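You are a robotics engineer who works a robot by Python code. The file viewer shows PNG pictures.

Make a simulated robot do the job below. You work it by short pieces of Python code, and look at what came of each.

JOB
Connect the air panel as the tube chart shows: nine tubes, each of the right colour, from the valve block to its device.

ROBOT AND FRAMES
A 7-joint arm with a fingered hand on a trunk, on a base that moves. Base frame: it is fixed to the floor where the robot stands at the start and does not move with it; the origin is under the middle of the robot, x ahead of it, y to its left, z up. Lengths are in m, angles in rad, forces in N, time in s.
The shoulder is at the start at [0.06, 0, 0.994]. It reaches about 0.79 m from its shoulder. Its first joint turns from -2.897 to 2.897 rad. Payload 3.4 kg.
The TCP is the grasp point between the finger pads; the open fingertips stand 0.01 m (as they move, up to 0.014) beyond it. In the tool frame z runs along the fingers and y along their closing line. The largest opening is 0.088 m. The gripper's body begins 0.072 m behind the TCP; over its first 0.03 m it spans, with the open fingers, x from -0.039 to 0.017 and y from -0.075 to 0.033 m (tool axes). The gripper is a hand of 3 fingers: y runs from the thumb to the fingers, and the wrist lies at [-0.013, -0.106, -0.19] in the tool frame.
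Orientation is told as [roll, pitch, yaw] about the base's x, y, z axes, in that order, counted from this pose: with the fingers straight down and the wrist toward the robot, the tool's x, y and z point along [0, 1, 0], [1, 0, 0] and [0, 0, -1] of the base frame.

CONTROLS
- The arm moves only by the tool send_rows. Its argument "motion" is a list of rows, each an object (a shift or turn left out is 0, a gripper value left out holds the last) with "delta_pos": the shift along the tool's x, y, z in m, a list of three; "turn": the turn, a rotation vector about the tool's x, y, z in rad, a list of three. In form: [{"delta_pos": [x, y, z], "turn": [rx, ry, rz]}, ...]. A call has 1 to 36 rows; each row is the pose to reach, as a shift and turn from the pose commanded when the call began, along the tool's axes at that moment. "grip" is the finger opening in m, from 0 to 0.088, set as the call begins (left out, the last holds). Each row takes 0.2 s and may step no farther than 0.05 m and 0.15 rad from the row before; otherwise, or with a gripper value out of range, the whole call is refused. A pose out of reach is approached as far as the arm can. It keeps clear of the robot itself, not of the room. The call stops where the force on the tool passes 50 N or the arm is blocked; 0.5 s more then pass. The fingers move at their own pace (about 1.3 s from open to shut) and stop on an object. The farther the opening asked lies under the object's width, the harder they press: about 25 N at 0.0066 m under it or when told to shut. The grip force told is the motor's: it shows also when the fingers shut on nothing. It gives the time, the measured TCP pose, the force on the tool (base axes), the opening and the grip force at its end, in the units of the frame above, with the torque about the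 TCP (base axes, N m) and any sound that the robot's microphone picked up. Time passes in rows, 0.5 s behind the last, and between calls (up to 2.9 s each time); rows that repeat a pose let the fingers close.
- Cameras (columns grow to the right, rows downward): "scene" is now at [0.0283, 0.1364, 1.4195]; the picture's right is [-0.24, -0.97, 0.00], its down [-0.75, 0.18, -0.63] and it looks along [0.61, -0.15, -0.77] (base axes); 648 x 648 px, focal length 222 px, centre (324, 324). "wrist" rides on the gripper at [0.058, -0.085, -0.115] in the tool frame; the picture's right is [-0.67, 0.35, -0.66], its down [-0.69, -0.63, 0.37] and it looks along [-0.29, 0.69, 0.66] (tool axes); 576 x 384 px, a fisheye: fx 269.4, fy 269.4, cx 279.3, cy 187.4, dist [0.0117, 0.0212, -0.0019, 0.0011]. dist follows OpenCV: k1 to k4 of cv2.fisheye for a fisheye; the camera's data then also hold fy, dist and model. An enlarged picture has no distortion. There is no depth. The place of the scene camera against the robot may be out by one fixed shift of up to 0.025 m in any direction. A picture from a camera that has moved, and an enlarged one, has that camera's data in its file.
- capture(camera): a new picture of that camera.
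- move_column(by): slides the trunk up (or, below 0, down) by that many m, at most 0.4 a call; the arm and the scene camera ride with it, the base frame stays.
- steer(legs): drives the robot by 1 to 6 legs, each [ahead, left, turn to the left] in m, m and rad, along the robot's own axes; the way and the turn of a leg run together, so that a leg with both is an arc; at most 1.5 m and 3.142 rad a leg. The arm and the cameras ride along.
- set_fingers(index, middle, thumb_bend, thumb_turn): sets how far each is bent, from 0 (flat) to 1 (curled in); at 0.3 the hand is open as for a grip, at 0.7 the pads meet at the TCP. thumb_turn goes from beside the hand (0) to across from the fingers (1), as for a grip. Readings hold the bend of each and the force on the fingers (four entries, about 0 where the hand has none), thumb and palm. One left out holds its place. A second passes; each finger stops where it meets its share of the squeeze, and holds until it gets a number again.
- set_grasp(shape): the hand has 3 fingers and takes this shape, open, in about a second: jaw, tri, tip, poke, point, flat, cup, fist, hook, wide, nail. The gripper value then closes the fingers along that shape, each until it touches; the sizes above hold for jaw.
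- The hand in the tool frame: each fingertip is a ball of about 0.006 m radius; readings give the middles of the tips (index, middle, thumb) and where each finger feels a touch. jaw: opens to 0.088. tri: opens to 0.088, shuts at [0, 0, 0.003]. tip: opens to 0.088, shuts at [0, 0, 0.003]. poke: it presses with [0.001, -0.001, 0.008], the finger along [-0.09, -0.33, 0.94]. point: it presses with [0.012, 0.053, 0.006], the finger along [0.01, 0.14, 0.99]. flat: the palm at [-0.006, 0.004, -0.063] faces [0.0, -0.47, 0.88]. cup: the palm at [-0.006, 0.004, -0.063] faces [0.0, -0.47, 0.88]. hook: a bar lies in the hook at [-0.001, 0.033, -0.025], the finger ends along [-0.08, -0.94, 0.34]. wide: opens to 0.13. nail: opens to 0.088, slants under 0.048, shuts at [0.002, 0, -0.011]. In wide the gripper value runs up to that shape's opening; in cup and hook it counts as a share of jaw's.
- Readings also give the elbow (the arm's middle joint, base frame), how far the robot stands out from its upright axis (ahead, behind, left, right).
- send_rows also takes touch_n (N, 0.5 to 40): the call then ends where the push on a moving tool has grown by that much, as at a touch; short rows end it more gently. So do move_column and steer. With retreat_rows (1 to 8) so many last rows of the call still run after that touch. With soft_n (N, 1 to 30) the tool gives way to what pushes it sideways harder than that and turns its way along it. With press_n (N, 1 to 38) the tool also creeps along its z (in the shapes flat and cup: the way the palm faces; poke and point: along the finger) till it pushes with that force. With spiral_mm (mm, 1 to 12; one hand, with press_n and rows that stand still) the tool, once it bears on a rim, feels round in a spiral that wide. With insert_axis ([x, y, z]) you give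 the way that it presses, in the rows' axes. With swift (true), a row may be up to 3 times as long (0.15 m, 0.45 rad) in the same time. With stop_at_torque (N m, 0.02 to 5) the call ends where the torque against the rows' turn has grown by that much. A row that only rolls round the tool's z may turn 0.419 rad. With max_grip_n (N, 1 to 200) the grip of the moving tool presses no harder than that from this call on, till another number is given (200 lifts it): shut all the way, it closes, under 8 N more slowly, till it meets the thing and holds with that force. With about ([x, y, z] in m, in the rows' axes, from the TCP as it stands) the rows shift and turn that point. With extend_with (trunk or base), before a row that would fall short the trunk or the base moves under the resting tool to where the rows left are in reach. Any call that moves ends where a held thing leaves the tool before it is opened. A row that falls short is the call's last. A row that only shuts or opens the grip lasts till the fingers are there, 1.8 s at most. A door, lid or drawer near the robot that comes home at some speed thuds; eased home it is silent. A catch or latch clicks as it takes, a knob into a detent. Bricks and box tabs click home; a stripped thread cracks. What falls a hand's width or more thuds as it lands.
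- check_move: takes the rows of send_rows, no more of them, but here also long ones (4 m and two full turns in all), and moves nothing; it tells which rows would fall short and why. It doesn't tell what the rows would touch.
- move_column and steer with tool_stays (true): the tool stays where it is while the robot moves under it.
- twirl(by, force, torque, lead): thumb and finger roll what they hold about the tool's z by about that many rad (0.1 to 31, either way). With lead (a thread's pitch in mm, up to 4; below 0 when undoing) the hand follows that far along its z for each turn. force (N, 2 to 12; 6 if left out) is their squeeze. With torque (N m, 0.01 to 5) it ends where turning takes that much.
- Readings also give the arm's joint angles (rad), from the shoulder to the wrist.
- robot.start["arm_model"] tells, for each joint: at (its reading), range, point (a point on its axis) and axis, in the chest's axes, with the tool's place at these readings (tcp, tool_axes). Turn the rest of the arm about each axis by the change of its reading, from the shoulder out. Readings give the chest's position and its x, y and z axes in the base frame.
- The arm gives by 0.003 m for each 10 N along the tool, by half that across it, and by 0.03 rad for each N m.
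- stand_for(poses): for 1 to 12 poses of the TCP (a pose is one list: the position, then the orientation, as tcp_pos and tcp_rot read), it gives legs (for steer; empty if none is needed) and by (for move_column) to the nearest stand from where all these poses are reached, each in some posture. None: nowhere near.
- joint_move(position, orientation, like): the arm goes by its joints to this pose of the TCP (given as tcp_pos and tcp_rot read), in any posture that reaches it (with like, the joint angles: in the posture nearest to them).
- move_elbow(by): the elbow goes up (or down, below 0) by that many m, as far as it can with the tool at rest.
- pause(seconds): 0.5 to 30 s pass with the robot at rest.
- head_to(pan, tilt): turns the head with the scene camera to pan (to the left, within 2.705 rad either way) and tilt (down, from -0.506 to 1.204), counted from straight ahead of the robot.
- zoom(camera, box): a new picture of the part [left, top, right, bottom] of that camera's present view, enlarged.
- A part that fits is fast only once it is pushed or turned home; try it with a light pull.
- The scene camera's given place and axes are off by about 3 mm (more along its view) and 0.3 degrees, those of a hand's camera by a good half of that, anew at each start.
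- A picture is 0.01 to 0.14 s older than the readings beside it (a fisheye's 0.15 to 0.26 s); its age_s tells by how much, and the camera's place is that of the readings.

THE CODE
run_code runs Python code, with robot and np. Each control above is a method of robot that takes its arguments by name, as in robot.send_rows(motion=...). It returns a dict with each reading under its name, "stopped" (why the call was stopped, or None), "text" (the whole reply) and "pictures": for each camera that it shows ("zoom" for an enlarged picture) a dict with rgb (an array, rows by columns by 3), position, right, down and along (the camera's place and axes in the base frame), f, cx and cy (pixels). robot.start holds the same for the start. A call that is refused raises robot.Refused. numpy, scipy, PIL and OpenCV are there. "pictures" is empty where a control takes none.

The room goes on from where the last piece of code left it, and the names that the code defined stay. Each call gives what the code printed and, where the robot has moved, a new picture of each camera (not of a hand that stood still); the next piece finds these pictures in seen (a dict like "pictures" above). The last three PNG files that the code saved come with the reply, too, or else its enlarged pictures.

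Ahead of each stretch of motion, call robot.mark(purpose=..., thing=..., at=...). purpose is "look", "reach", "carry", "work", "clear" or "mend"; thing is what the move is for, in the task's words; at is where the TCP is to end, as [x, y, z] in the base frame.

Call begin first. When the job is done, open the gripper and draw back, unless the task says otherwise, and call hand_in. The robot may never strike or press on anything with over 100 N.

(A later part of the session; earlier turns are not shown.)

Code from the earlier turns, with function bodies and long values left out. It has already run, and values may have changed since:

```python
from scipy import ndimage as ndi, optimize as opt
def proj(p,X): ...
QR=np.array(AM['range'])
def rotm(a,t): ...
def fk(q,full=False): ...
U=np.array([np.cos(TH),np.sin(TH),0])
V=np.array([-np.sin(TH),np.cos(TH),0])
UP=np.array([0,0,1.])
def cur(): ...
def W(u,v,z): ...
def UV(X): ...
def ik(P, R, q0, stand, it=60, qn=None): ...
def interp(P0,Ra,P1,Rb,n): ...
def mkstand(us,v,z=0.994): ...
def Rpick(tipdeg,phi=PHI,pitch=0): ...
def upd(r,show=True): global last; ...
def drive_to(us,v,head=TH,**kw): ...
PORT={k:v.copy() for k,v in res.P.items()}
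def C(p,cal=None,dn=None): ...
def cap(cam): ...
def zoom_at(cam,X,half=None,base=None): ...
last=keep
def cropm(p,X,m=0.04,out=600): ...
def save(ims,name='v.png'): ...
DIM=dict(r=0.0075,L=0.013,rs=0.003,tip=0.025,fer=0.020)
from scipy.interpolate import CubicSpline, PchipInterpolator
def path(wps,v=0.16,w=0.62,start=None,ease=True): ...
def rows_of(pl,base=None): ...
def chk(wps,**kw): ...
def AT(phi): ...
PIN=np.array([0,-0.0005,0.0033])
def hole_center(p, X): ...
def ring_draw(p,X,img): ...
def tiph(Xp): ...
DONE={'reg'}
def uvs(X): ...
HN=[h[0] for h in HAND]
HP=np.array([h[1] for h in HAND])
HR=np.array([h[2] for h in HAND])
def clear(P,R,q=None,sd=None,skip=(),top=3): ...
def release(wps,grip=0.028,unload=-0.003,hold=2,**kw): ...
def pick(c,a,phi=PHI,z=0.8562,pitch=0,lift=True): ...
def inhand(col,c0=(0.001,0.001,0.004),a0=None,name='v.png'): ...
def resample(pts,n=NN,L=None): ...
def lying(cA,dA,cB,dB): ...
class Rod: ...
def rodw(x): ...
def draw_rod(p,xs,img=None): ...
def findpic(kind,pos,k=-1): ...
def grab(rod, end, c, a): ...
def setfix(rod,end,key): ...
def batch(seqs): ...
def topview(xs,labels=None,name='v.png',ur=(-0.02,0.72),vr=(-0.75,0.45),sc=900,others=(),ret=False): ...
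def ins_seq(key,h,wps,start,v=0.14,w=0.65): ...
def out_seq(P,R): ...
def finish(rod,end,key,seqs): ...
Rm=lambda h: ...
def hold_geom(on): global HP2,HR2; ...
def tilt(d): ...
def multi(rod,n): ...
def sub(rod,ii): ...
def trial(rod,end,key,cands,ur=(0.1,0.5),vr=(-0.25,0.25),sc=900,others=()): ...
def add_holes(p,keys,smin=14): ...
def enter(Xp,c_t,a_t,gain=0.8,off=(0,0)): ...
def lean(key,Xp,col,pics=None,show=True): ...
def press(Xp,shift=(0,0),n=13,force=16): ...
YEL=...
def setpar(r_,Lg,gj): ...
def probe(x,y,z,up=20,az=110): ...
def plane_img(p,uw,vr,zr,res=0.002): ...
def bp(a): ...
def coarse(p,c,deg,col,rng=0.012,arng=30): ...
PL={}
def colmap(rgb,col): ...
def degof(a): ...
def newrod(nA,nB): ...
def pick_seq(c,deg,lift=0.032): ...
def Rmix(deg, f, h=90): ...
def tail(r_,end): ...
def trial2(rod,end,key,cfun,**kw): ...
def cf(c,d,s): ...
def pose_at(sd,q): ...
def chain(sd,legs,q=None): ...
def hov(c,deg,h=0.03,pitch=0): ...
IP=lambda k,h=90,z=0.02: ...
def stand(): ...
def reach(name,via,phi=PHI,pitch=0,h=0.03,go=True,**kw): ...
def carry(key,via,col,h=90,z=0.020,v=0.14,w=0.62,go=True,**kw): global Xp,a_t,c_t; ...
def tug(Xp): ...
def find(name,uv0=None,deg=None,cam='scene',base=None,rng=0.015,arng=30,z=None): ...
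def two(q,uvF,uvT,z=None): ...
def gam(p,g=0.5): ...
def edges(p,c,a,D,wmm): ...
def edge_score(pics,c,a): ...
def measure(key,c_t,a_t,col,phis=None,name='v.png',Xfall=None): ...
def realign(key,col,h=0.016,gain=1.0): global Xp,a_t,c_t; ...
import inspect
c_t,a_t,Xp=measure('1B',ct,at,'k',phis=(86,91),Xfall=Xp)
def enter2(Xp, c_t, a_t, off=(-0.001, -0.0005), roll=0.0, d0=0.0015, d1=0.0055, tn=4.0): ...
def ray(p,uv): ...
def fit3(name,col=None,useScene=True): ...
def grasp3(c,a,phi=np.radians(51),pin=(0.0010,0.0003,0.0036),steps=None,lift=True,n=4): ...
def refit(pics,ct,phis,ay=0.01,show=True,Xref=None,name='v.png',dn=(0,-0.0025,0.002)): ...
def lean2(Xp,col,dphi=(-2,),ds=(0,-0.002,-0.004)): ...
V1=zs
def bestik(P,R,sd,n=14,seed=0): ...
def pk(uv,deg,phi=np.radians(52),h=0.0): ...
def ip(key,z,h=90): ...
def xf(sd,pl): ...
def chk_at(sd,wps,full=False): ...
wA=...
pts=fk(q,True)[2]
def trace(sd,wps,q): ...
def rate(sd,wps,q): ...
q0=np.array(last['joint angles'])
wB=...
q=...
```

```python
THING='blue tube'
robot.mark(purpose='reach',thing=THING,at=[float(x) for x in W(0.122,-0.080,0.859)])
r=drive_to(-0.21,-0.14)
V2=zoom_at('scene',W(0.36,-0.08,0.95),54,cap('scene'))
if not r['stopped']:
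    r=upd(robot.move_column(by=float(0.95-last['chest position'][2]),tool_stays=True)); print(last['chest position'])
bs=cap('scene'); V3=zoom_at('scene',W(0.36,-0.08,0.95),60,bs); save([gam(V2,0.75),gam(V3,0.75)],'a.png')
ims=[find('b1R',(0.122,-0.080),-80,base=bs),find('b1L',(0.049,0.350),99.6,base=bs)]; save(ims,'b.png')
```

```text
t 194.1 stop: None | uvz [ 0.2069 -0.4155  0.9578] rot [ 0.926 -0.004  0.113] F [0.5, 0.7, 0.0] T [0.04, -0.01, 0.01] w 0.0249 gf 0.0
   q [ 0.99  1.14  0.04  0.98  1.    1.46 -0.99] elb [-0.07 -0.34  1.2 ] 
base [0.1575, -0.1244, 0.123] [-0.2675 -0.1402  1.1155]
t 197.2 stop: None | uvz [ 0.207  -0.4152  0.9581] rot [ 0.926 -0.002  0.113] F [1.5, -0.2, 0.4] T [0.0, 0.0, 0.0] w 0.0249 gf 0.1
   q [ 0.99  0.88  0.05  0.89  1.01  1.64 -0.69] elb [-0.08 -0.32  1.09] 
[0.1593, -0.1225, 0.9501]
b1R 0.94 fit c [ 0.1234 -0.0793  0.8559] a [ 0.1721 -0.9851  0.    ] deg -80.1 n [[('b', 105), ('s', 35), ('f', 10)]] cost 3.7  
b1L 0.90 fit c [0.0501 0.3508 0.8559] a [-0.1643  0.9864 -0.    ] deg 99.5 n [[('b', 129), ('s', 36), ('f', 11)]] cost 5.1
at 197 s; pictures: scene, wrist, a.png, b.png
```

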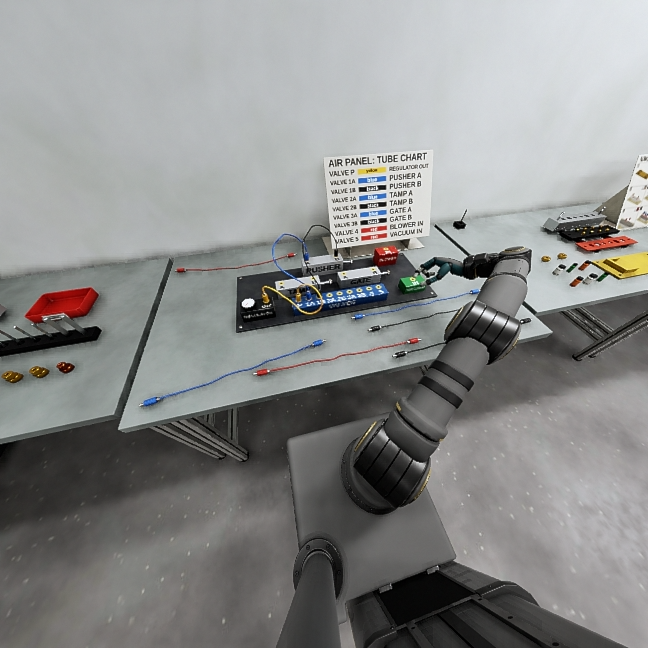

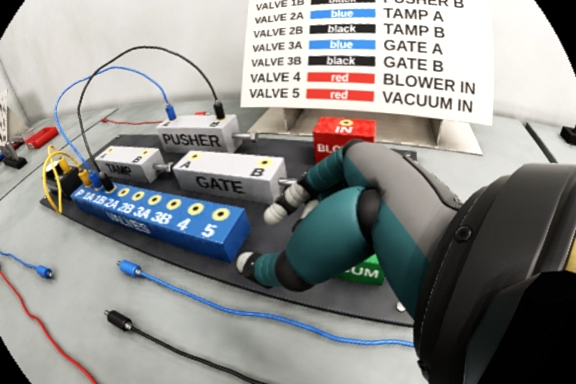

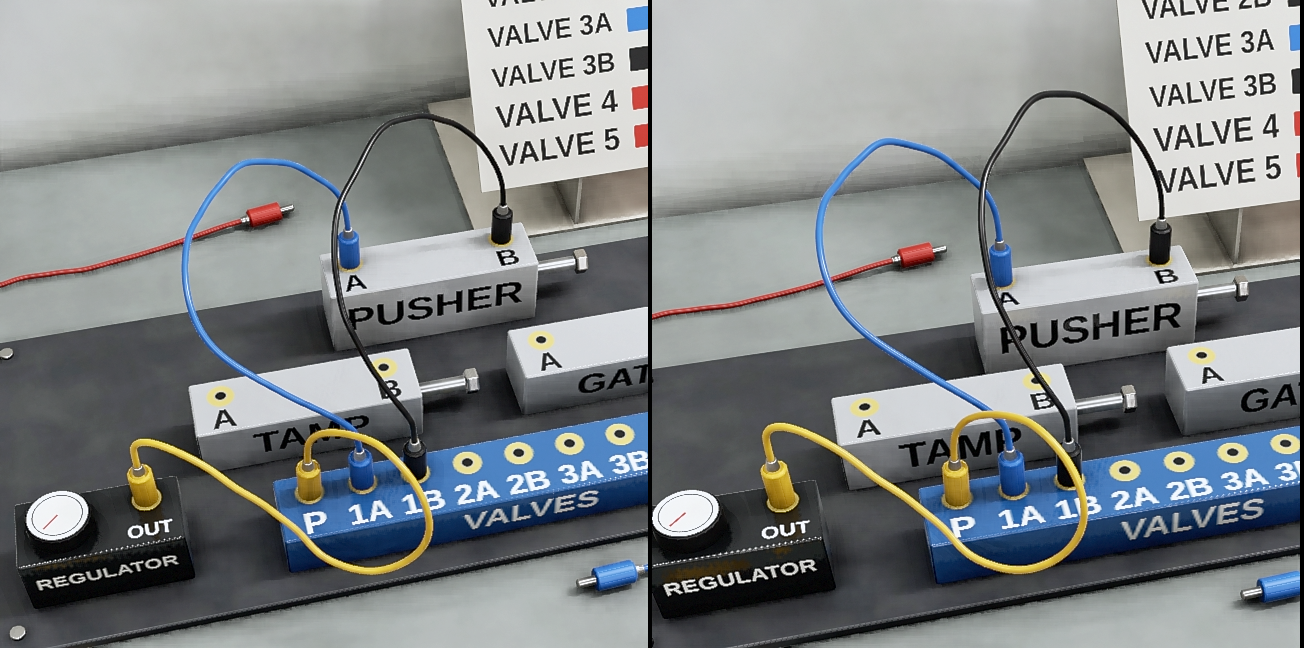

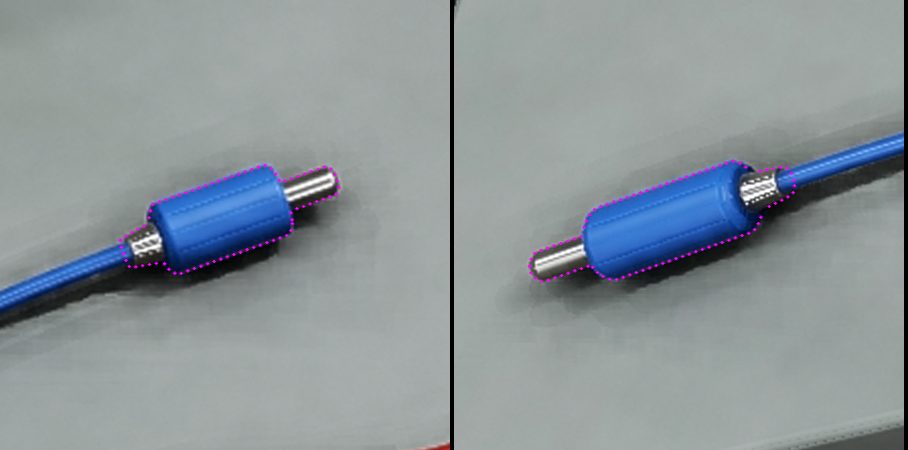

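```python
def pdist(P,poly):
    poly=np.array(poly,float); A=poly[:-1]; B=poly[1:]; d=B-A
    t=np.clip(((P[:,None]-A)*d).sum(-1)/(d*d).sum(-1),0,1); return np.linalg.norm(P[:,None]-A-t[...,None]*d,axis=-1).min(1)
def recon(views,k0,k1,init,n=18):
    A=PORT[k0]+UP*0.034; B=PORT[k1]+UP*0.034; Qs=[(C(p),np.array(pl,float)) for p,pl in views]
    X0=np.array([A]+[W(*p) for p in init]+[B]); s=np.r_[0,np.cumsum(np.linalg.norm(np.diff(X0,axis=0),axis=1))]
    X0=PchipInterpolator(s,X0)(np.linspace(0,s[-1],n))
    def rs(x):
        X=np.r_[[A],x.reshape(-1,3),[B]]; o=[]
        for q,pl in Qs:
            P=proj(q,X); o+=[pdist(P[1:-1],pl)*0.5,pdist(pl,P)*0.5]
        l=np.linalg.norm(np.diff(X,axis=0),axis=1); o+=[(l-l.mean())*1000,(np.diff(X,2,axis=0)*150).ravel()]
        return np.concatenate(o)
    f=opt.least_squares(rs,X0[1:-1].ravel(),x_scale=0.01,max_nfev=60); X=np.r_[[A],f.x.reshape(-1,3),[B]]
    print(k0,k1,'cost %.0f'%f.cost,'len %.3f'%np.linalg.norm(np.diff(X,axis=0),axis=1).sum()); return uvs(X)
b1v=[(373,443),(372,432),(350,420),(310,400),(275,380),(252,350),(240,300),(238,260),(245,215),(262,187),(290,176),(312,185),(322,205),(321,220)]
k1v=[(420,435),(421,420),(405,395),(385,355),(375,310),(373,260),(382,200),(398,158),(425,138),(445,142),(456,165),(454,192)]
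b3v=[(358,440),(355,428),(325,405),(260,365),(200,325),(172,275),(168,215),(195,170),(232,142),(280,153),(325,182),(345,215),(349,238)]
k3v=[(418,440),(415,425),(390,385),(355,335),(335,275),(330,210),(345,155),(375,105),(405,93),(450,103),(490,145),(508,190),(510,220)]
bwv=[(86,166),(75,150),(62,133),(55,112),(62,93),(85,78),(115,67),(142,73),(160,88),(168,104)]
kwv=[(100,171),(90,150),(81,125),(79,100),(90,76),(115,57),(145,46),(180,54),(206,76),(217,100)]
bw=seen['wrist'] if 'cam' in seen['wrist'] else cap('wrist')
BLU=recon([(V1,b1v),(V3,b3v),(bw,bwv)],'1A','pA',[(0.3,-0.04,0.96),(0.36,0,0.98),(0.43,-0.04,1.0)])
BLK=recon([(V1,k1v),(V3,k3v),(bw,kwv)],'1B','pB',[(0.3,-0.09,0.99),(0.36,-0.08,1.02),(0.43,-0.16,1.02)])
print(np.round(np.c_[BLU,BLK],3))
y1=[(325,452),(335,444),(370,447),(420,465),(455,495),(471,530),(455,558),(410,568),(365,560),(330,533),(290,505),(240,478),(200,458),(183,457),(178,468)]
y3=[(303,460),(305,435),(320,416),(345,413),(380,428),(415,465),(431,505),(425,540),(400,565),(370,570),(330,557),(295,523),(240,485),(180,448),(135,427),(118,433),(118,455)]
YEL2=recon([(V1,y1),(V3,y3)],'P','reg',[(0.25,-0.08,0.96),(0.21,-0.11,0.93),(0.2,-0.07,0.91),(0.24,0.0,0.93)],n=22); print(np.round(YEL2,3)); print(YEL.shape)
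```

```text
1A pA cost 30 len 0.398
1B pB cost 27 len 0.397
[[ 0.275 -0.085  0.924  0.275 -0.119  0.924]
 [ 0.273 -0.08   0.947  0.276 -0.114  0.947]
 [ 0.275 -0.064  0.964  0.282 -0.103  0.967]
 [ 0.28  -0.047  0.979  0.289 -0.093  0.986]
 [ 0.285 -0.029  0.994  0.3   -0.086  1.006]
 [ 0.293 -0.012  1.008  0.313 -0.084  1.025]
 [ 0.306 -0.002  1.024  0.331 -0.086  1.04 ]
 [ 0.325 -0.001  1.037  0.35  -0.095  1.049]
 [ 0.348 -0.004  1.042  0.37  -0.105  1.055]
 [ 0.37  -0.012  1.041  0.389 -0.118  1.059]
 [ 0.391 -0.022  1.041  0.407 -0.133  1.059]
 [ 0.41  -0.036  1.039  0.419 -0.152  1.054]
 [ 0.426 -0.051  1.034  0.429 -0.171  1.043]
 [ 0.437 -0.068  1.022  0.438 -0.186  1.028]
 [ 0.445 -0.084  1.007  0.446 -0.199  1.01 ]
 [ 0.449 -0.1    0.99   0.451 -0.211  0.991]
 [ 0.45  -0.11   0.969  0.452 -0.219  0.969]
 [ 0.453 -0.112  0.945  0.453 -0.222  0.945]]
P reg cost 29 len 0.402
[[ 0.275 -0.051  0.924]
 [ 0.273 -0.055  0.943]
 [ 0.263 -0.06   0.958]
 [ 0.252 -0.067  0.972]
 [ 0.239 -0.078  0.98 ]
 [ 0.224 -0.09   0.981]
 [ 0.209 -0.1    0.975]
 [ 0.196 -0.107  0.962]
 [ 0.194 -0.109  0.944]
 [ 0.191 -0.104  0.925]
 [ 0.194 -0.092  0.91 ]
 [ 0.199 -0.075  0.904]
 [ 0.205 -0.058  0.91 ]
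 [ 0.21  -0.046  0.925]
 [ 0.217 -0.034  0.938]
 [ 0.226 -0.021  0.949]
 [ 0.236 -0.007  0.957]
 [ 0.247  0.008  0.964]
 [ 0.259  0.022  0.968]
 [ 0.273  0.035  0.966]
 [ 0.284  0.045  0.954]
 [ 0.285  0.048  0.935]]
(38, 3)
at 197 s; pictures: none, as the robot has not moved
```

```python
TUB={'yel':YEL2,'blu':BLU,'blk':BLK}
def dens(X,n=60):
    s=np.r_[0,np.cumsum(np.linalg.norm(np.diff(X,axis=0),axis=1))]; return PchipInterpolator(s,X)(np.linspace(0,s[-1],n))
def tclear(P,R,top=5):
    X=uvs(P+HP@R.T); out={}
    for k,Y in TUB.items():
        d=np.linalg.norm(X[:,None]-dens(Y)[None],axis=-1).min(1)-HR-0.002
        for i in np.argsort(d)[:8]: out[HN[i]+'-'+k]=min(out.get(HN[i]+'-'+k,9),d[i])
    return [(k,round(v*1000)) for k,v in sorted(out.items(),key=lambda t:t[1])[:top]]
for n_ in sorted(set(HN)): 
    ii=[i for i,x in enumerate(HN) if x==n_]; print(n_,np.round(HP[ii[0]],3),np.round(HP[ii[-1]],3),np.round(HR[ii].min(),3),np.round(HR[ii].max(),3))
for key in ('tA','tB','2A','gA'):
  for h in (0,20,40,60,75,90,105,120,135):
    if key in('2A','gA') and h!=90: continue
    P,R=ip(key,-0.012,h); print(key,h,[(k,round(d*1000)) for k,d in clear(P,R,top=2,skip=())],tclear(P,R))
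```

```text
cam [ 0.062 -0.094 -0.124] [ 0.055 -0.11  -0.145] 0.012 0.023
index [ 0.     0.018 -0.012] [ 0.005  0.036 -0.065] 0.008 0.012
mid [-0.007  0.    -0.04 ] [-0.014  0.03  -0.06 ] 0.008 0.011
palm [-0.01   0.012 -0.08 ] [-0.013 -0.04  -0.105] 0.026 0.029
thumb [ 0.    -0.02  -0.012] [-0.005 -0.028 -0.08 ] 0.009 0.016
wrist [-0.013 -0.055 -0.122] [-0.013 -0.106 -0.19 ] 0.036 0.045
tA 0 [('palm-plugreg', 1), ('wrist-plugreg', 7)] [('palm-yel', -21), ('wrist-yel', -14), ('thumb-yel', 6), ('palm-blu', 17), ('index-blu', 27)]
tA 20 [('palm-plugP', 1), ('index-tamp', 12)] [('wrist-yel', -30), ('palm-yel', -15), ('palm-blu', 5), ('thumb-yel', 23), ('wrist-blu', 26)]
tA 40 [('palm-plugP', 0), ('index-tamp', 12)] [('palm-yel', -16), ('palm-blu', -11), ('wrist-yel', -8), ('wrist-blu', 2), ('thumb-yel', 12)]
tA 60 [('palm-plug1A', 5), ('palm-plugP', 8)] [('wrist-yel', -37), ('palm-blu', -25), ('wrist-blu', -19), ('palm-yel', -12), ('wrist-blk', -4)]
tA 75 [('wrist-plug1A', 9), ('wrist-plug1B', 9)] [('wrist-blk', -36), ('palm-blk', -9), ('wrist-blu', -7), ('wrist-yel', -1), ('palm-blu', 0)]
tA 90 [('index-tamp', 12), ('thumb-tamp', 13)] [('wrist-blk', -7), ('cam-blk', 0), ('palm-blk', 11), ('wrist-blu', 19), ('palm-blu', 27)]
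tA 105 [('thumb-tamp', 13), ('index-tamp', 13)] [('cam-blk', 1), ('wrist-blk', 25), ('palm-blk', 38), ('palm-blu', 40), ('wrist-blu', 48)]
tA 120 [('thumb-tamp', 13), ('index-tamp', 13)] [('cam-blk', 6), ('palm-blu', 31), ('wrist-blk', 38), ('wrist-blu', 43), ('thumb-blu', 63)]
tA 135 [('thumb-tamp', 13), ('index-tamp', 14)] [('wrist-blk', -11), ('cam-blk', 7), ('wrist-blu', 11), ('palm-blu', 16), ('thumb-blu', 47)]
tB 0 [('palm-plug1B', -4), ('palm-plug1A', 1)] [('wrist-yel', -33), ('palm-blk', -25), ('palm-blu', -21), ('palm-yel', -15), ('wrist-blu', -13)]
tB 20 [('palm-plug1B', 0), ('thumb-plug1B', 10)] [('wrist-yel', -37), ('palm-blk', -14), ('thumb-blk', -9), ('wrist-blk', 3), ('palm-blu', 7)]
tB 40 [('index-tamp', 12), ('thumb-tamp', 13)] [('wrist-yel', 6), ('palm-blk', 9), ('thumb-blk', 11), ('wrist-blk', 14), ('cam-yel', 27)]
tB 60 [('index-tamp', 12), ('thumb-tamp', 13)] [('thumb-blk', 28), ('palm-blk', 38), ('wrist-blk', 40), ('cam-yel', 47), ('thumb-blu', 53)]
tB 75 [('index-tamp', 12), ('thumb-tamp', 13)] [('thumb-blk', 43), ('palm-blk', 60), ('thumb-blu', 64), ('index-blu', 69), ('cam-yel', 70)]
tB 90 [('index-tamp', 12), ('thumb-tamp', 13)] [('thumb-blk', 55), ('palm-blk', 56), ('index-blu', 57), ('index-blk', 59), ('mid-blk', 63)]
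tB 105 [('mid-push', 12), ('thumb-tamp', 13)] [('palm-blk', 41), ('index-blu', 46), ('mid-blk', 59), ('index-blk', 59), ('mid-blu', 62)]
tB 120 [('mid-push', 7), ('palm-push', 10)] [('palm-blk', 32), ('index-blu', 33), ('mid-blu', 45), ('wrist-blk', 46), ('palm-blu', 50)]
tB 135 [('mid-push', 4), ('palm-push', 9)] [('wrist-blk', 13), ('palm-blk', 18), ('index-blu', 18), ('mid-blu', 28), ('palm-blu', 30)]
2A 90 [('index-valve', 13), ('thumb-valve', 13)] [('index-blk', 43), ('thumb-blk', 43), ('mid-blk', 65), ('index-blu', 75), ('thumb-blu', 75)]
gA 90 [('index-gate', 13), ('thumb-gate', 13)] [('index-blk', 57), ('mid-blk', 77), ('index-blu', 142), ('thumb-blu', 158), ('mid-blu', 162)]
at 197 s; pictures: none, as the robot has not moved
```

```python
via=[(W(.16,-.25,.965),Rmix(-82,.42))]
if reach('b1R',via,phi=np.radians(51),go=False): r=reach('b1R',via,phi=np.radians(51))
```

```text
sim rows 16 err 0.0001 margin 0.14 maxdq 0.23 q [ 0.9  -0.88  1.27  2.41  0.21  0.46 -0.07] [('index-vac', 69), ('mid-vac', 72), ('index-plate', 79), ('index-valve', 81), ('index-plug1B', 98)]
16 rows: every row is in reach
sim rows 16 err 0.0001 margin 0.14 maxdq 0.23 q [ 0.9  -0.88  1.27  2.41  0.21  0.46 -0.07] [('index-vac', 69), ('mid-vac', 72), ('index-plate', 79), ('index-valve', 81), ('index-plug1B', 98)]
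16 rows: every row is in reach
t 202.2 stop: None | uvz [ 0.1239 -0.0757  0.8877] rot [-0.683  0.002  0.28 ] F [-0.2, 0.0, 0.3] T [-0.02, 0.04, -0.05] w 0.0249 gf 0.0
   q [ 0.64 -0.42  1.15  2.4  -0.76  0.59  0.73] elb [-0.26 -0.06  1.19] {'mean force': [0.1, -0.07, -0.24], "joints allow a turn about the tool's z of": [0.0, -3.665]}
   err mm [ 0.2  1.5 -0.8] rad 0.0033
b1R 0.74 fit c [ 0.1217 -0.081   0.8559] a [ 0.1751 -0.9845 -0.    ] deg -79.9 n [[('b', 91), ('s', 15), ('f', 8)]] cost 2.6
at 202 s; pictures: scene, wrist, v.png
```

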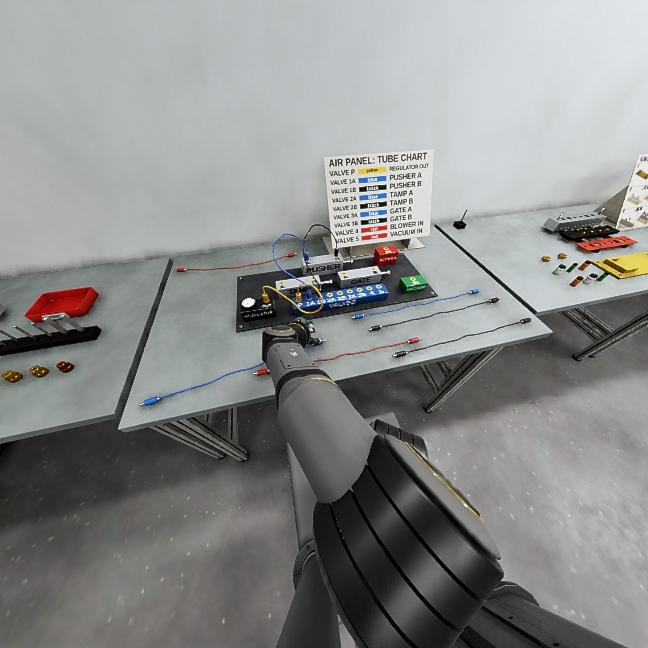

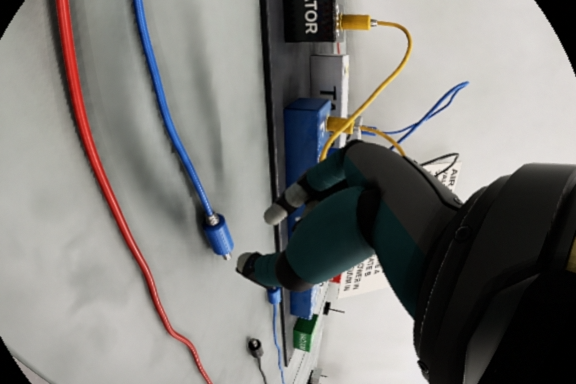

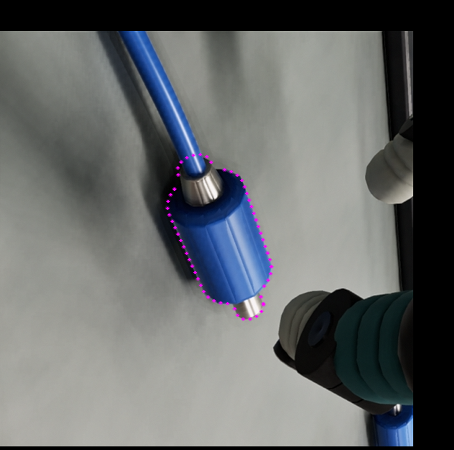

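```python
c,a=PL['b1R']; DEST=PORT['2A']+UP*0.015
Rg=Rpick(degof(a),np.radians(51)); Pg=c-Rg@PIN
via2=[(W(.20,-.175,.965),Rmix(-78,.5))]
if chk([(Pg,Rg),(Pg+UP*0.032,Rg)]+via2+[ip('2A',0.02)]):
    r=pick(c,a,phi=np.radians(51),z=0.8560)
    c_t,a_t=inhand('b',a0=AT(np.radians(52)))
```

```text
19 rows: every row is in reach
t 203.8 stop: None | uvz [ 0.123  -0.0792  0.8589] rot [-0.678 -0.004  0.287] F [-0.4, -0.5, 4.6] T [-0.03, -0.01, -0.02] w 0.0248 gf 0.0
   q [ 0.79 -0.43  1.32  2.46 -0.86  0.5   0.9 ] elb [-0.25 -0.05  1.19] {'touch': [[0.0034, 0.0207, 0.0095], None, [0.0014, -0.0229, 0.0098]], "joints allow a turn about the tool's z of": [0.0, -3.84]}
[2.9, 0.0, 0.0, 0.1, 1.8, 0.0]
t 205.2 stop: None | uvz [ 0.1236 -0.0791  0.8592] rot [-0.678 -0.005  0.29 ] F [1.5, -0.1, 6.0] T [-0.03, -0.06, 0.01] w 0.0093 gf 9.8
   q [ 0.79 -0.43  1.31  2.46 -0.86  0.5   0.9 ] elb [-0.25 -0.04  1.19] {'mean force': [0.84, 0.03, 3.95], 'touch': [[0.0012, 0.008, 0.0056], None, [-0.0002, -0.0082, 0.0015]], "joints allow a turn about the tool's z of": [0.0, -3.84]}
[14.1, 0.1, 0.0, 0.1, 8.9, 0.1] [[-0.0002, 0.0101, 0.0045], [-0.0081, -0.0033, -0.0435], [0.0002, -0.0123, 0.002]]
t 206.6 stop: None | uvz [ 0.1224 -0.0807  0.8921] rot [-0.679 -0.002  0.291] F [-0.2, 0.0, -0.6] T [0.0, 0.0, 0.02] w 0.0101 gf 4.2
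   q [ 0.58 -0.43  1.08  2.42 -0.76  0.58  0.72] elb [-0.27 -0.06  1.2 ] {'touch': [[0.0007, 0.0055, 0.0026], None, [-0.0005, -0.0088, 0.0025]], "joints allow a turn about the tool's z of": [0.0, -3.665]}
[4.7, 0.0, 0.1, 0.0, 4.6, 0.1] [[0.0011, 0.0098, 0.0035], [-0.0064, -0.0026, -0.047], [0.0004, -0.0124, 0.0019]]
in hand [ 0.0029 -0.0004  0.0027] [-0.7623  0.0688  0.6435] n 0.0039 s -0.0008 phi 49.8
at 207 s; pictures: scene, wrist, v.png
```

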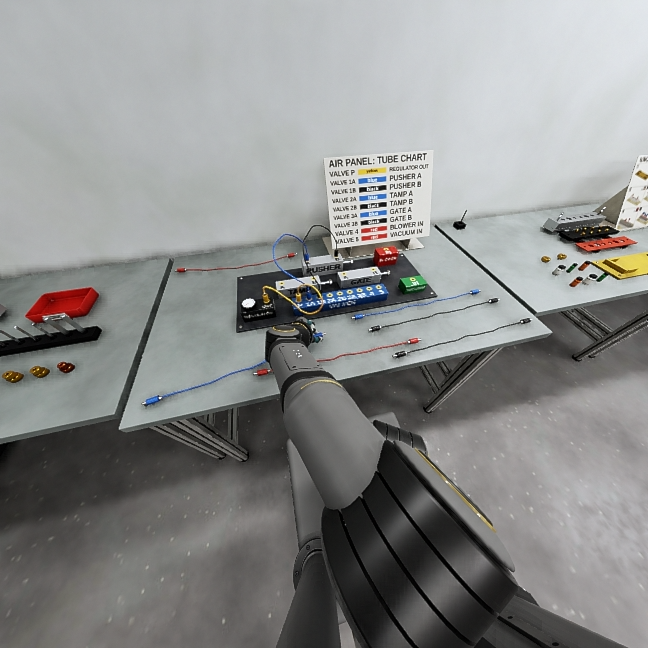

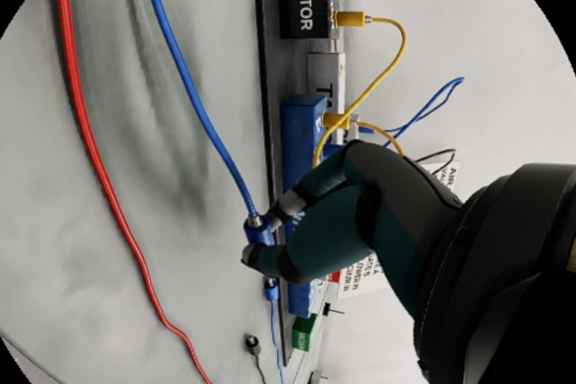

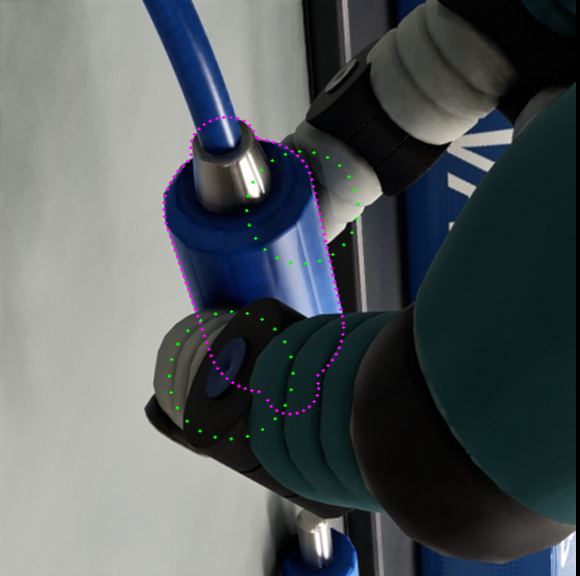

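```python
via2=[(W(.185,-.165,.975),Rmix(-76,.45)),(W(.255,-.172,.975),Rmix(-84,.88))]
if carry('2A',via2,'b',go=False): r=carry('2A',via2,'b')
```

```text
sim rows 17 err 0.0001 margin 0.14 maxdq 0.28 q [ 0.13  0.44 -0.39  1.7   1.35  1.18 -0.78] [('thumb-plug1B', 41), ('index-plug1B', 41), ('index-valve', 44), ('thumb-valve', 83), ('index-plate', 84)]
17 rows: every row is in reach
sim rows 17 err 0.0001 margin 0.14 maxdq 0.28 q [ 0.13  0.44 -0.39  1.7   1.35  1.18 -0.78] [('thumb-plug1B', 41), ('index-plug1B', 41), ('index-valve', 44), ('thumb-valve', 83), ('index-plate', 84)]
17 rows: every row is in reach
t 211.3 stop: None | uvz [ 0.2746 -0.1573  0.9332] rot [0.922 0.052 0.1  ] F [0.0, 0.4, 0.3] T [-0.03, 0.02, -0.01] w 0.0119 gf 4.4
   q [ 0.14  0.44 -0.37  1.7   1.34  1.17 -0.78] elb [-0.07 -0.17  1.17] {'mean force': [-0.18, 0.09, -0.14], 'touch': [[0.0003, 0.0064, 0.0037], None, [0.0001, -0.0086, 0.0018]], "joints allow a turn about the tool's z of": [1.92, -1.745]}
   err mm [-0.7 -0.1 -2. ] rad 0.0078
scene ring offset uv mm [1.3 0.2] score 14.0
wrist ring offset uv mm [-1.9  0.6] score 11.3
   phi 56.4 ay 0.067 [ 0.0021 -0.0002  0.0018] score 113
   phi 57.1 ay 0.055 [ 0.002  -0.0002  0.0019] score 113
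   phi 56.6 ay 0.065 [ 0.0021 -0.0003  0.0017] score 113
tip-port mm [ 1.6 -3.4 18.9] centre [ 1.3 -1.8 43.5] tilt [ 0.7 -3.8]
at 212 s; pictures: scene, wrist, v.png
```

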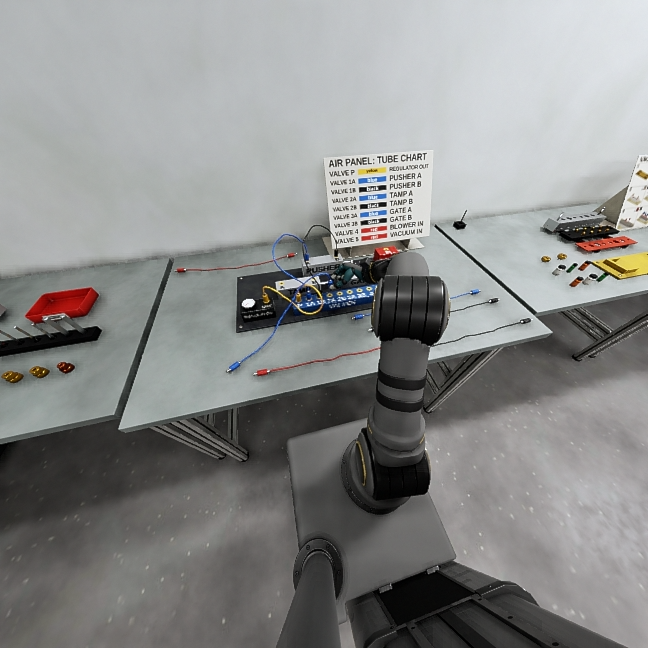

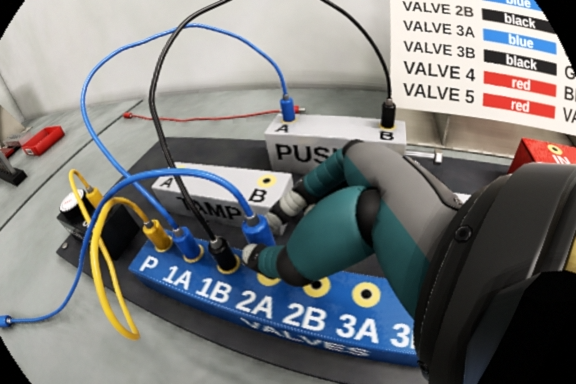

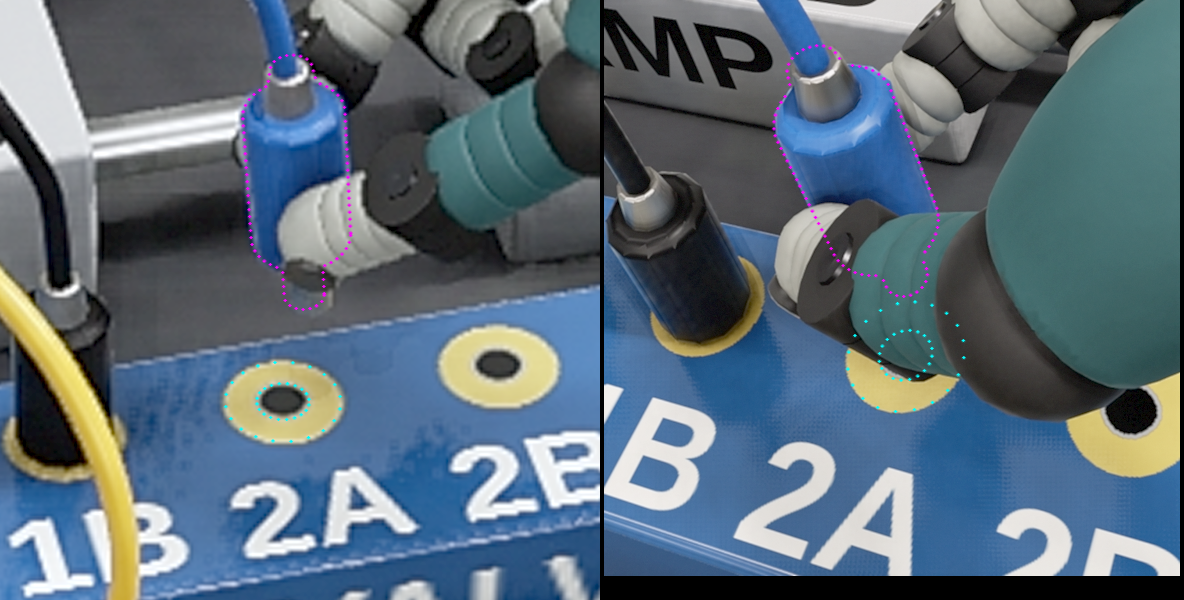

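```python
r=enter(Xp,c_t,a_t,0.8,off=(-0.0005,0.0001))
lean2.sh=-0.0032*U+0.0004*V
ct,at=lean2(Xp,'b')
```

```text
t 214.3 stop: stopped in row 11: the force on the tool changed by as much as was asked; the commanded pose now lies on the row's line, as far along as the tool got | uvz [ 0.2729 -0.1542  0.9148] rot [0.973 0.06  0.105] F [-0.8, -0.7, 1.7] T [0.03, 0.0, 0.0] w 0.0095 gf 6.6
   q [ 0.17  0.48 -0.35  1.73  1.4   1.18 -0.84] elb [-0.06 -0.18  1.17] {'touch': [[0.0009, 0.0065, 0.0028], None, [0.0008, -0.0088, 0.0033]], "joints allow a turn about the tool's z of": [1.92, -1.745], 'stopped in row 11': "the force on the tool changed by as much as was asked; the commanded pose now lies on the row's line, as far along as the tool got"}
tip mm [-0.4  0.9  0.6] [6.7, 0.0, 0.1, 0.0, 6.9, 0.1]
   phi 59.1 ay 0.024 [ 0.0041 -0.0016  0.0016] score 124
   phi 60.1 ay -0.005 [ 0.0041 -0.0019  0.0013] score 127
   phi 60.5 ay -0.011 [ 0.004  -0.0018  0.0014] score 126
tip-port mm [-3.6  0.1  2.5] centre [-1.8  2.2 27.1] tilt [-4.  -4.7]
at 214 s; pictures: scene, wrist, v.png
```

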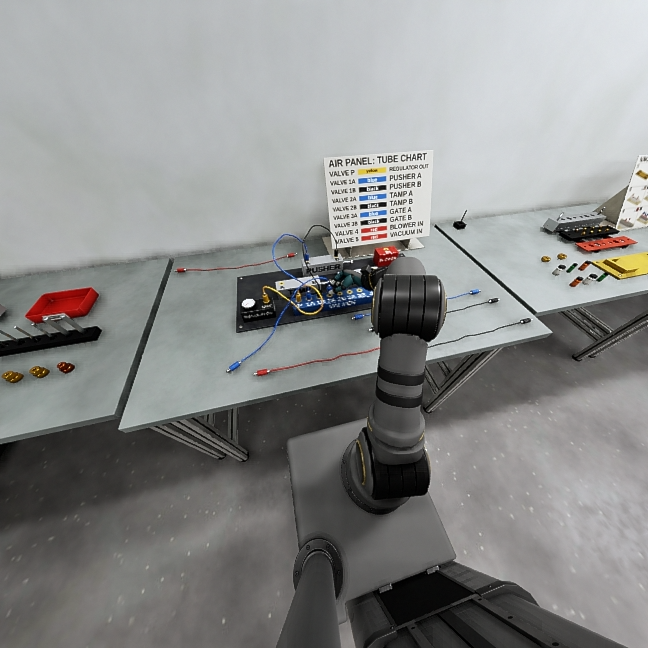

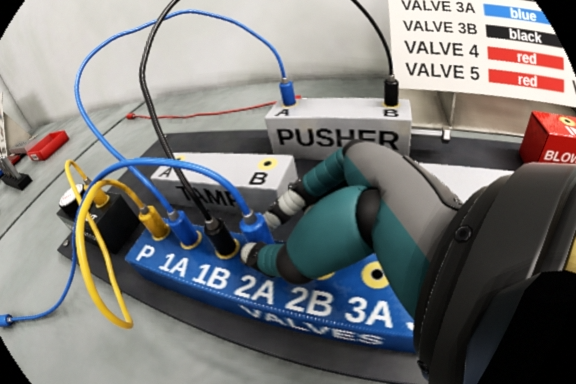

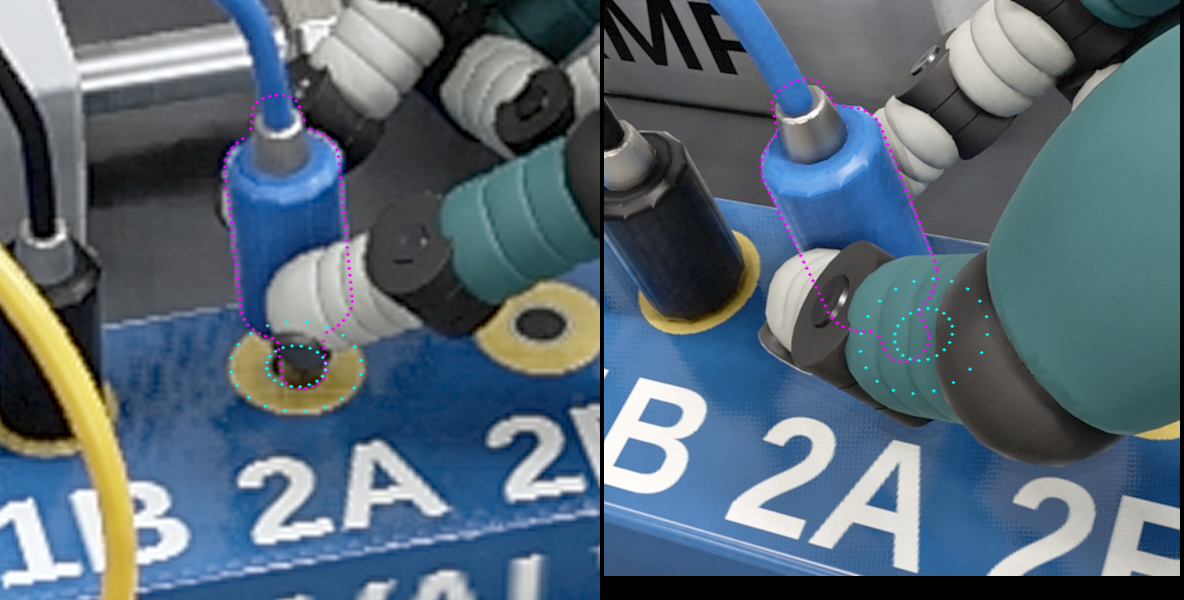

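```python
bs=cap('scene'); z=zoom_at('scene',Xp,54,bs); q=cropm(z,Xp,0.016,700); Xo,s=hole_center(cropm(z,Xp,0.04),PORT['2A']); print(UV(Xo),s)
save([gam(q,0.6),ring_draw(gam(q,0.6),Xo)])
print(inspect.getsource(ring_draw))
```

```text
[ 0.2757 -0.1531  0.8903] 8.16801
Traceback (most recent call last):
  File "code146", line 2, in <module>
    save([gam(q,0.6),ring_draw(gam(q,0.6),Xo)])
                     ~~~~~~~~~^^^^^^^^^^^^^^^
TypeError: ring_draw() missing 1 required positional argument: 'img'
at 214 s; pictures: 541_zoom.png
```

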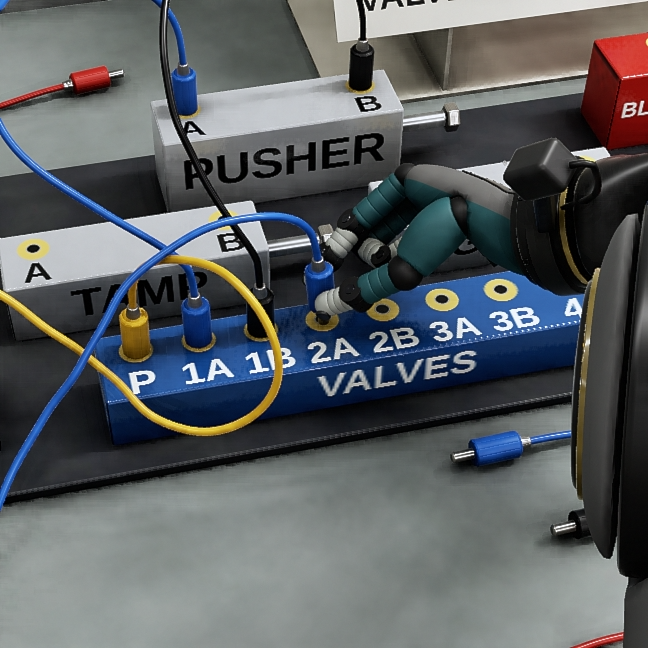

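```python
g=gam(q,0.55); save([g,ring_draw(q,Xo,g['rgb'].copy())])
```

```text
at 214 s; pictures: v.png
```

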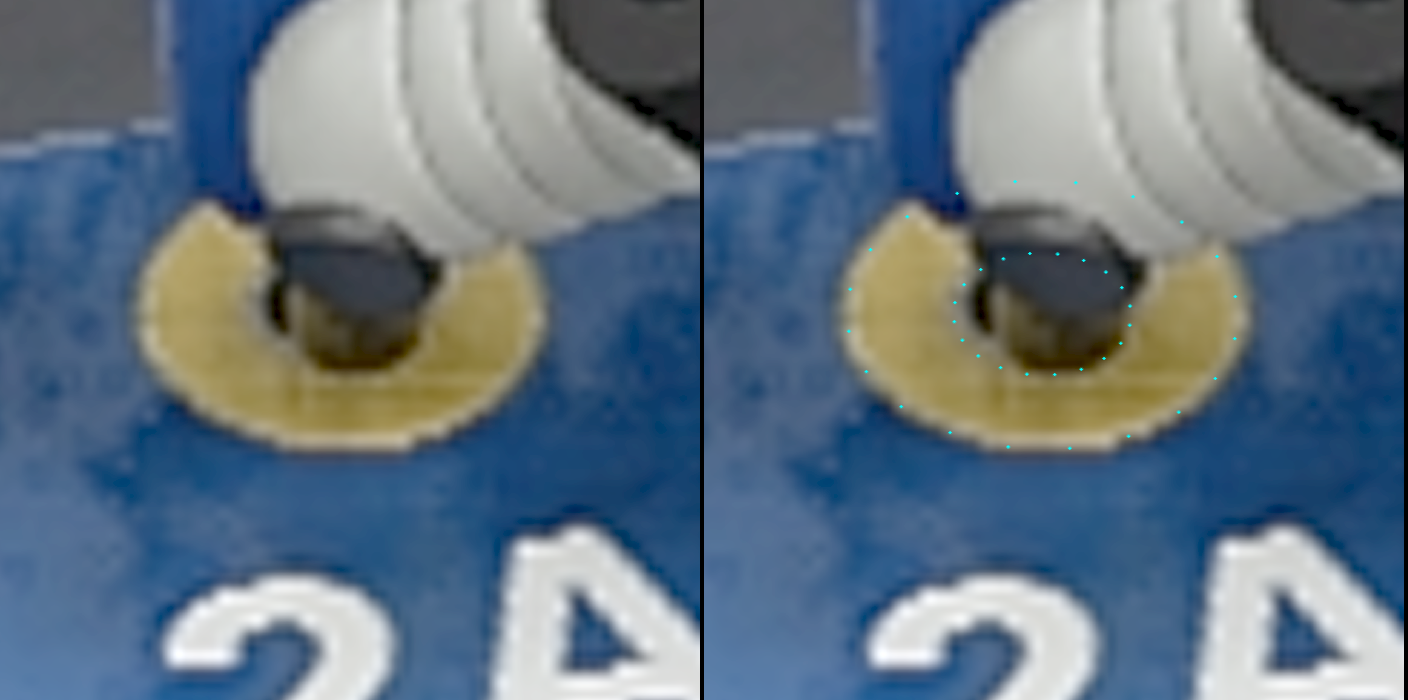

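```python
def nudge(dtip,dcen=(0,0),up=0.0018,depth=0.0072):
    T,R=cur(); Cc=T+R@c_t; a=R@a_t; dt=dtip[0]*U+dtip[1]*V; dc=dcen[0]*U+dcen[1]*V
    ax=np.cross(a,dt-dc)/DIM['tip']; n=np.linalg.norm(ax); R1=rotm(ax/n,n)@R if n>1e-6 else R; P1=Cc+dc-R1@c_t
    pl=[(T+UP*up,R),(P1+UP*up,R1),(P1+UP*up*0.6,R1)]+[(P1-UP*h,R1) for h in np.arange(0,depth+1e-4,0.0012)]
    r=upd(robot.send_rows(motion=rows_of(pl),touch_n=4.5)); print('tip mm',np.round(tiph(Xp)*1000,1),r['finger forces']); return r
def stemview(X,half=0.018):
    bs=cap('scene'); q=cropm(zoom_at('scene',X,54,bs),X+UP*0.004,half,600); w=zoom_at('wrist',X+UP*0.015,56,cap('wrist')); save([gam(q,0.55),w]); return q
r=nudge((0.0013,0.0008))
q=stemview(Xp)
```

```text
t 216.9 stop: stopped in row 10: the force on the tool changed by as much as was asked; the commanded pose now lies on the row's line, as far along as the tool got | uvz [ 0.2739 -0.1562  0.9098] rot [1.011 0.015 0.105] F [-1.1, -0.1, 0.2] T [0.02, -0.01, 0.02] w 0.0091 gf 9.7
   q [ 0.2   0.5  -0.32  1.75  1.47  1.21 -0.92] elb [-0.06 -0.18  1.16] {'touch': [[-0.0003, 0.0064, 0.003], None, [-0.0002, -0.0086, 0.0033]], "joints allow a turn about the tool's z of": [2.094, -1.745], 'stopped in row 10': "the force on the tool changed by as much as was asked; the commanded pose now lies on the row's line, as far along as the tool got"}
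tip mm [ 1.8 -0.2 -4.3] [9.1, 0.0, 0.1, 0.0, 9.5, 0.0]
at 217 s; pictures: scene, wrist, v.png
```

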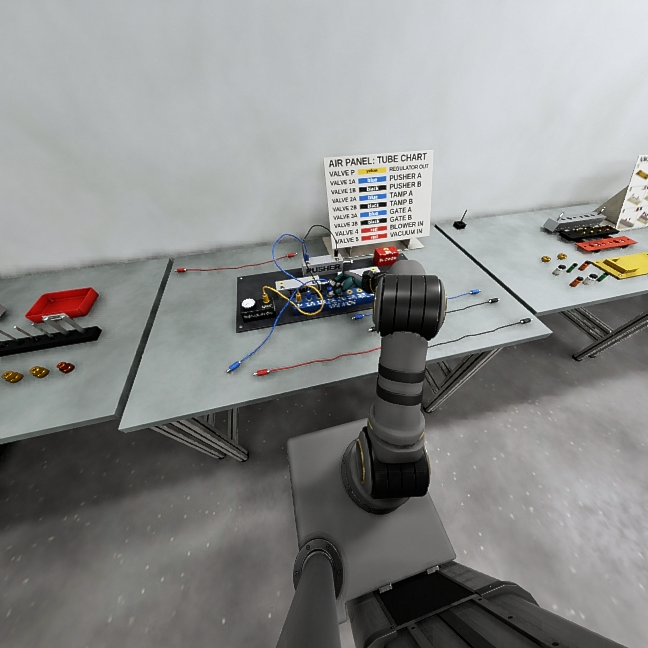

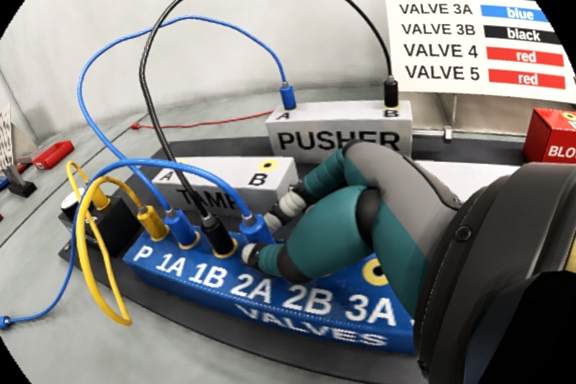

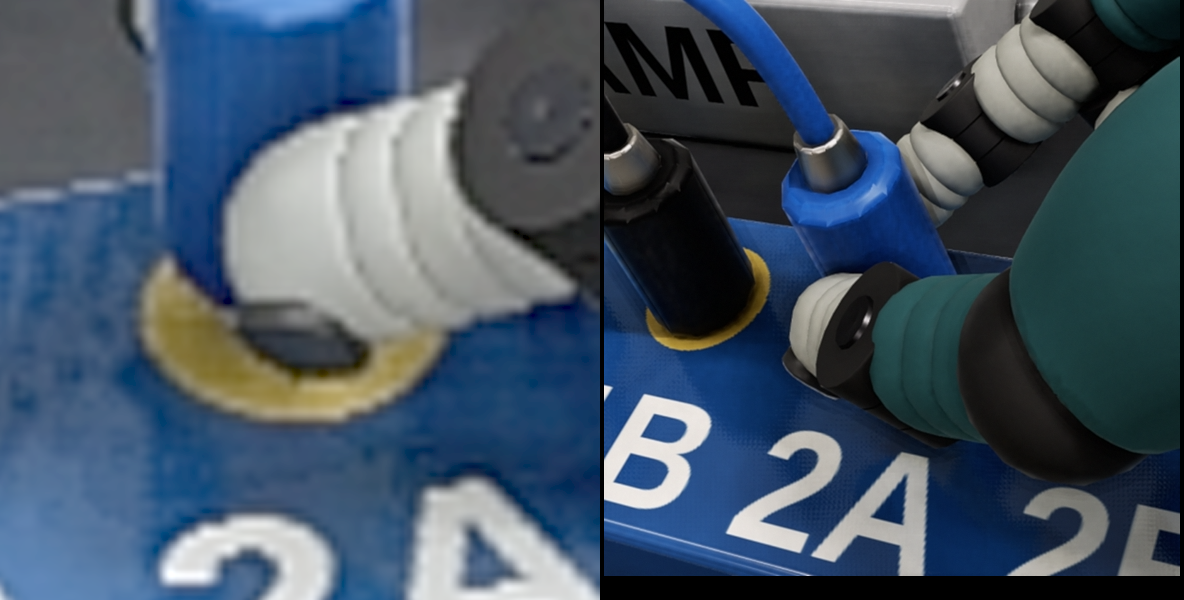

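```python
r=press(Xp,shift=(-0.0003,-0.0002),n=11)
if 'heard' in r:
    r=tug(Xp)
    if r['contact_force'][2]<-2: DONE.add('2A'); r=release(None,grip=0.026,unload=-0.002)
bs=cap('scene'); z=zoom_at('scene',W(0.22,0.0,0.9),80,bs); im=find('b1L',(0.085,0.16),125,base=bs,rng=0.03,arng=42); save([gam(z,0.75),im])
```

```text
t 219.4 stop: None | uvz [ 0.2734 -0.1564  0.9003] rot [1.015 0.006 0.108] F [1.0, -0.2, 15.2] T [0.02, -0.03, 0.04] w 0.008 gf 23.7
   q [ 0.21  0.53 -0.32  1.75  1.49  1.21 -0.95] elb [-0.05 -0.18  1.16] {'mean force': [1.58, 0.13, 10.58], 'touch': [[0.0007, 0.0055, 0.003], None, [0.0023, -0.0082, 0.0023]], "joints allow a turn about the tool's z of": [2.094, -1.745], 'heard': 'snap'}
tip mm [  1.5  -0.4 -13.8] [24.8, 0.0, 0.1, 0.1, 23.5, 0.0]
t 220.7 stop: None | uvz [ 0.2738 -0.1559  0.9039] rot [1.01  0.014 0.105] F [1.4, 0.5, -1.7] T [0.02, 0.03, -0.01] w 0.0075 gf 16.3
   q [ 0.2   0.52 -0.32  1.75  1.48  1.2  -0.93] elb [-0.05 -0.18  1.16] {'touch': [[0.0021, 0.0065, 0.0036], None, [-0.0003, -0.009, 0.0035]], "joints allow a turn about the tool's z of": [2.094, -1.745]}
tip mm [  1.6   0.1 -10.2] [10.7, 0.0, 0.0, 0.0, 9.8, 0.1]
b1L 0.95 fit c [0.102  0.1555 0.8559] a [-0.5523  0.8337  0.    ] deg 123.5 n [[('b', 114), ('s', 30), ('f', 16)]] cost 3.5
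at 221 s; pictures: scene, wrist, v.png
```

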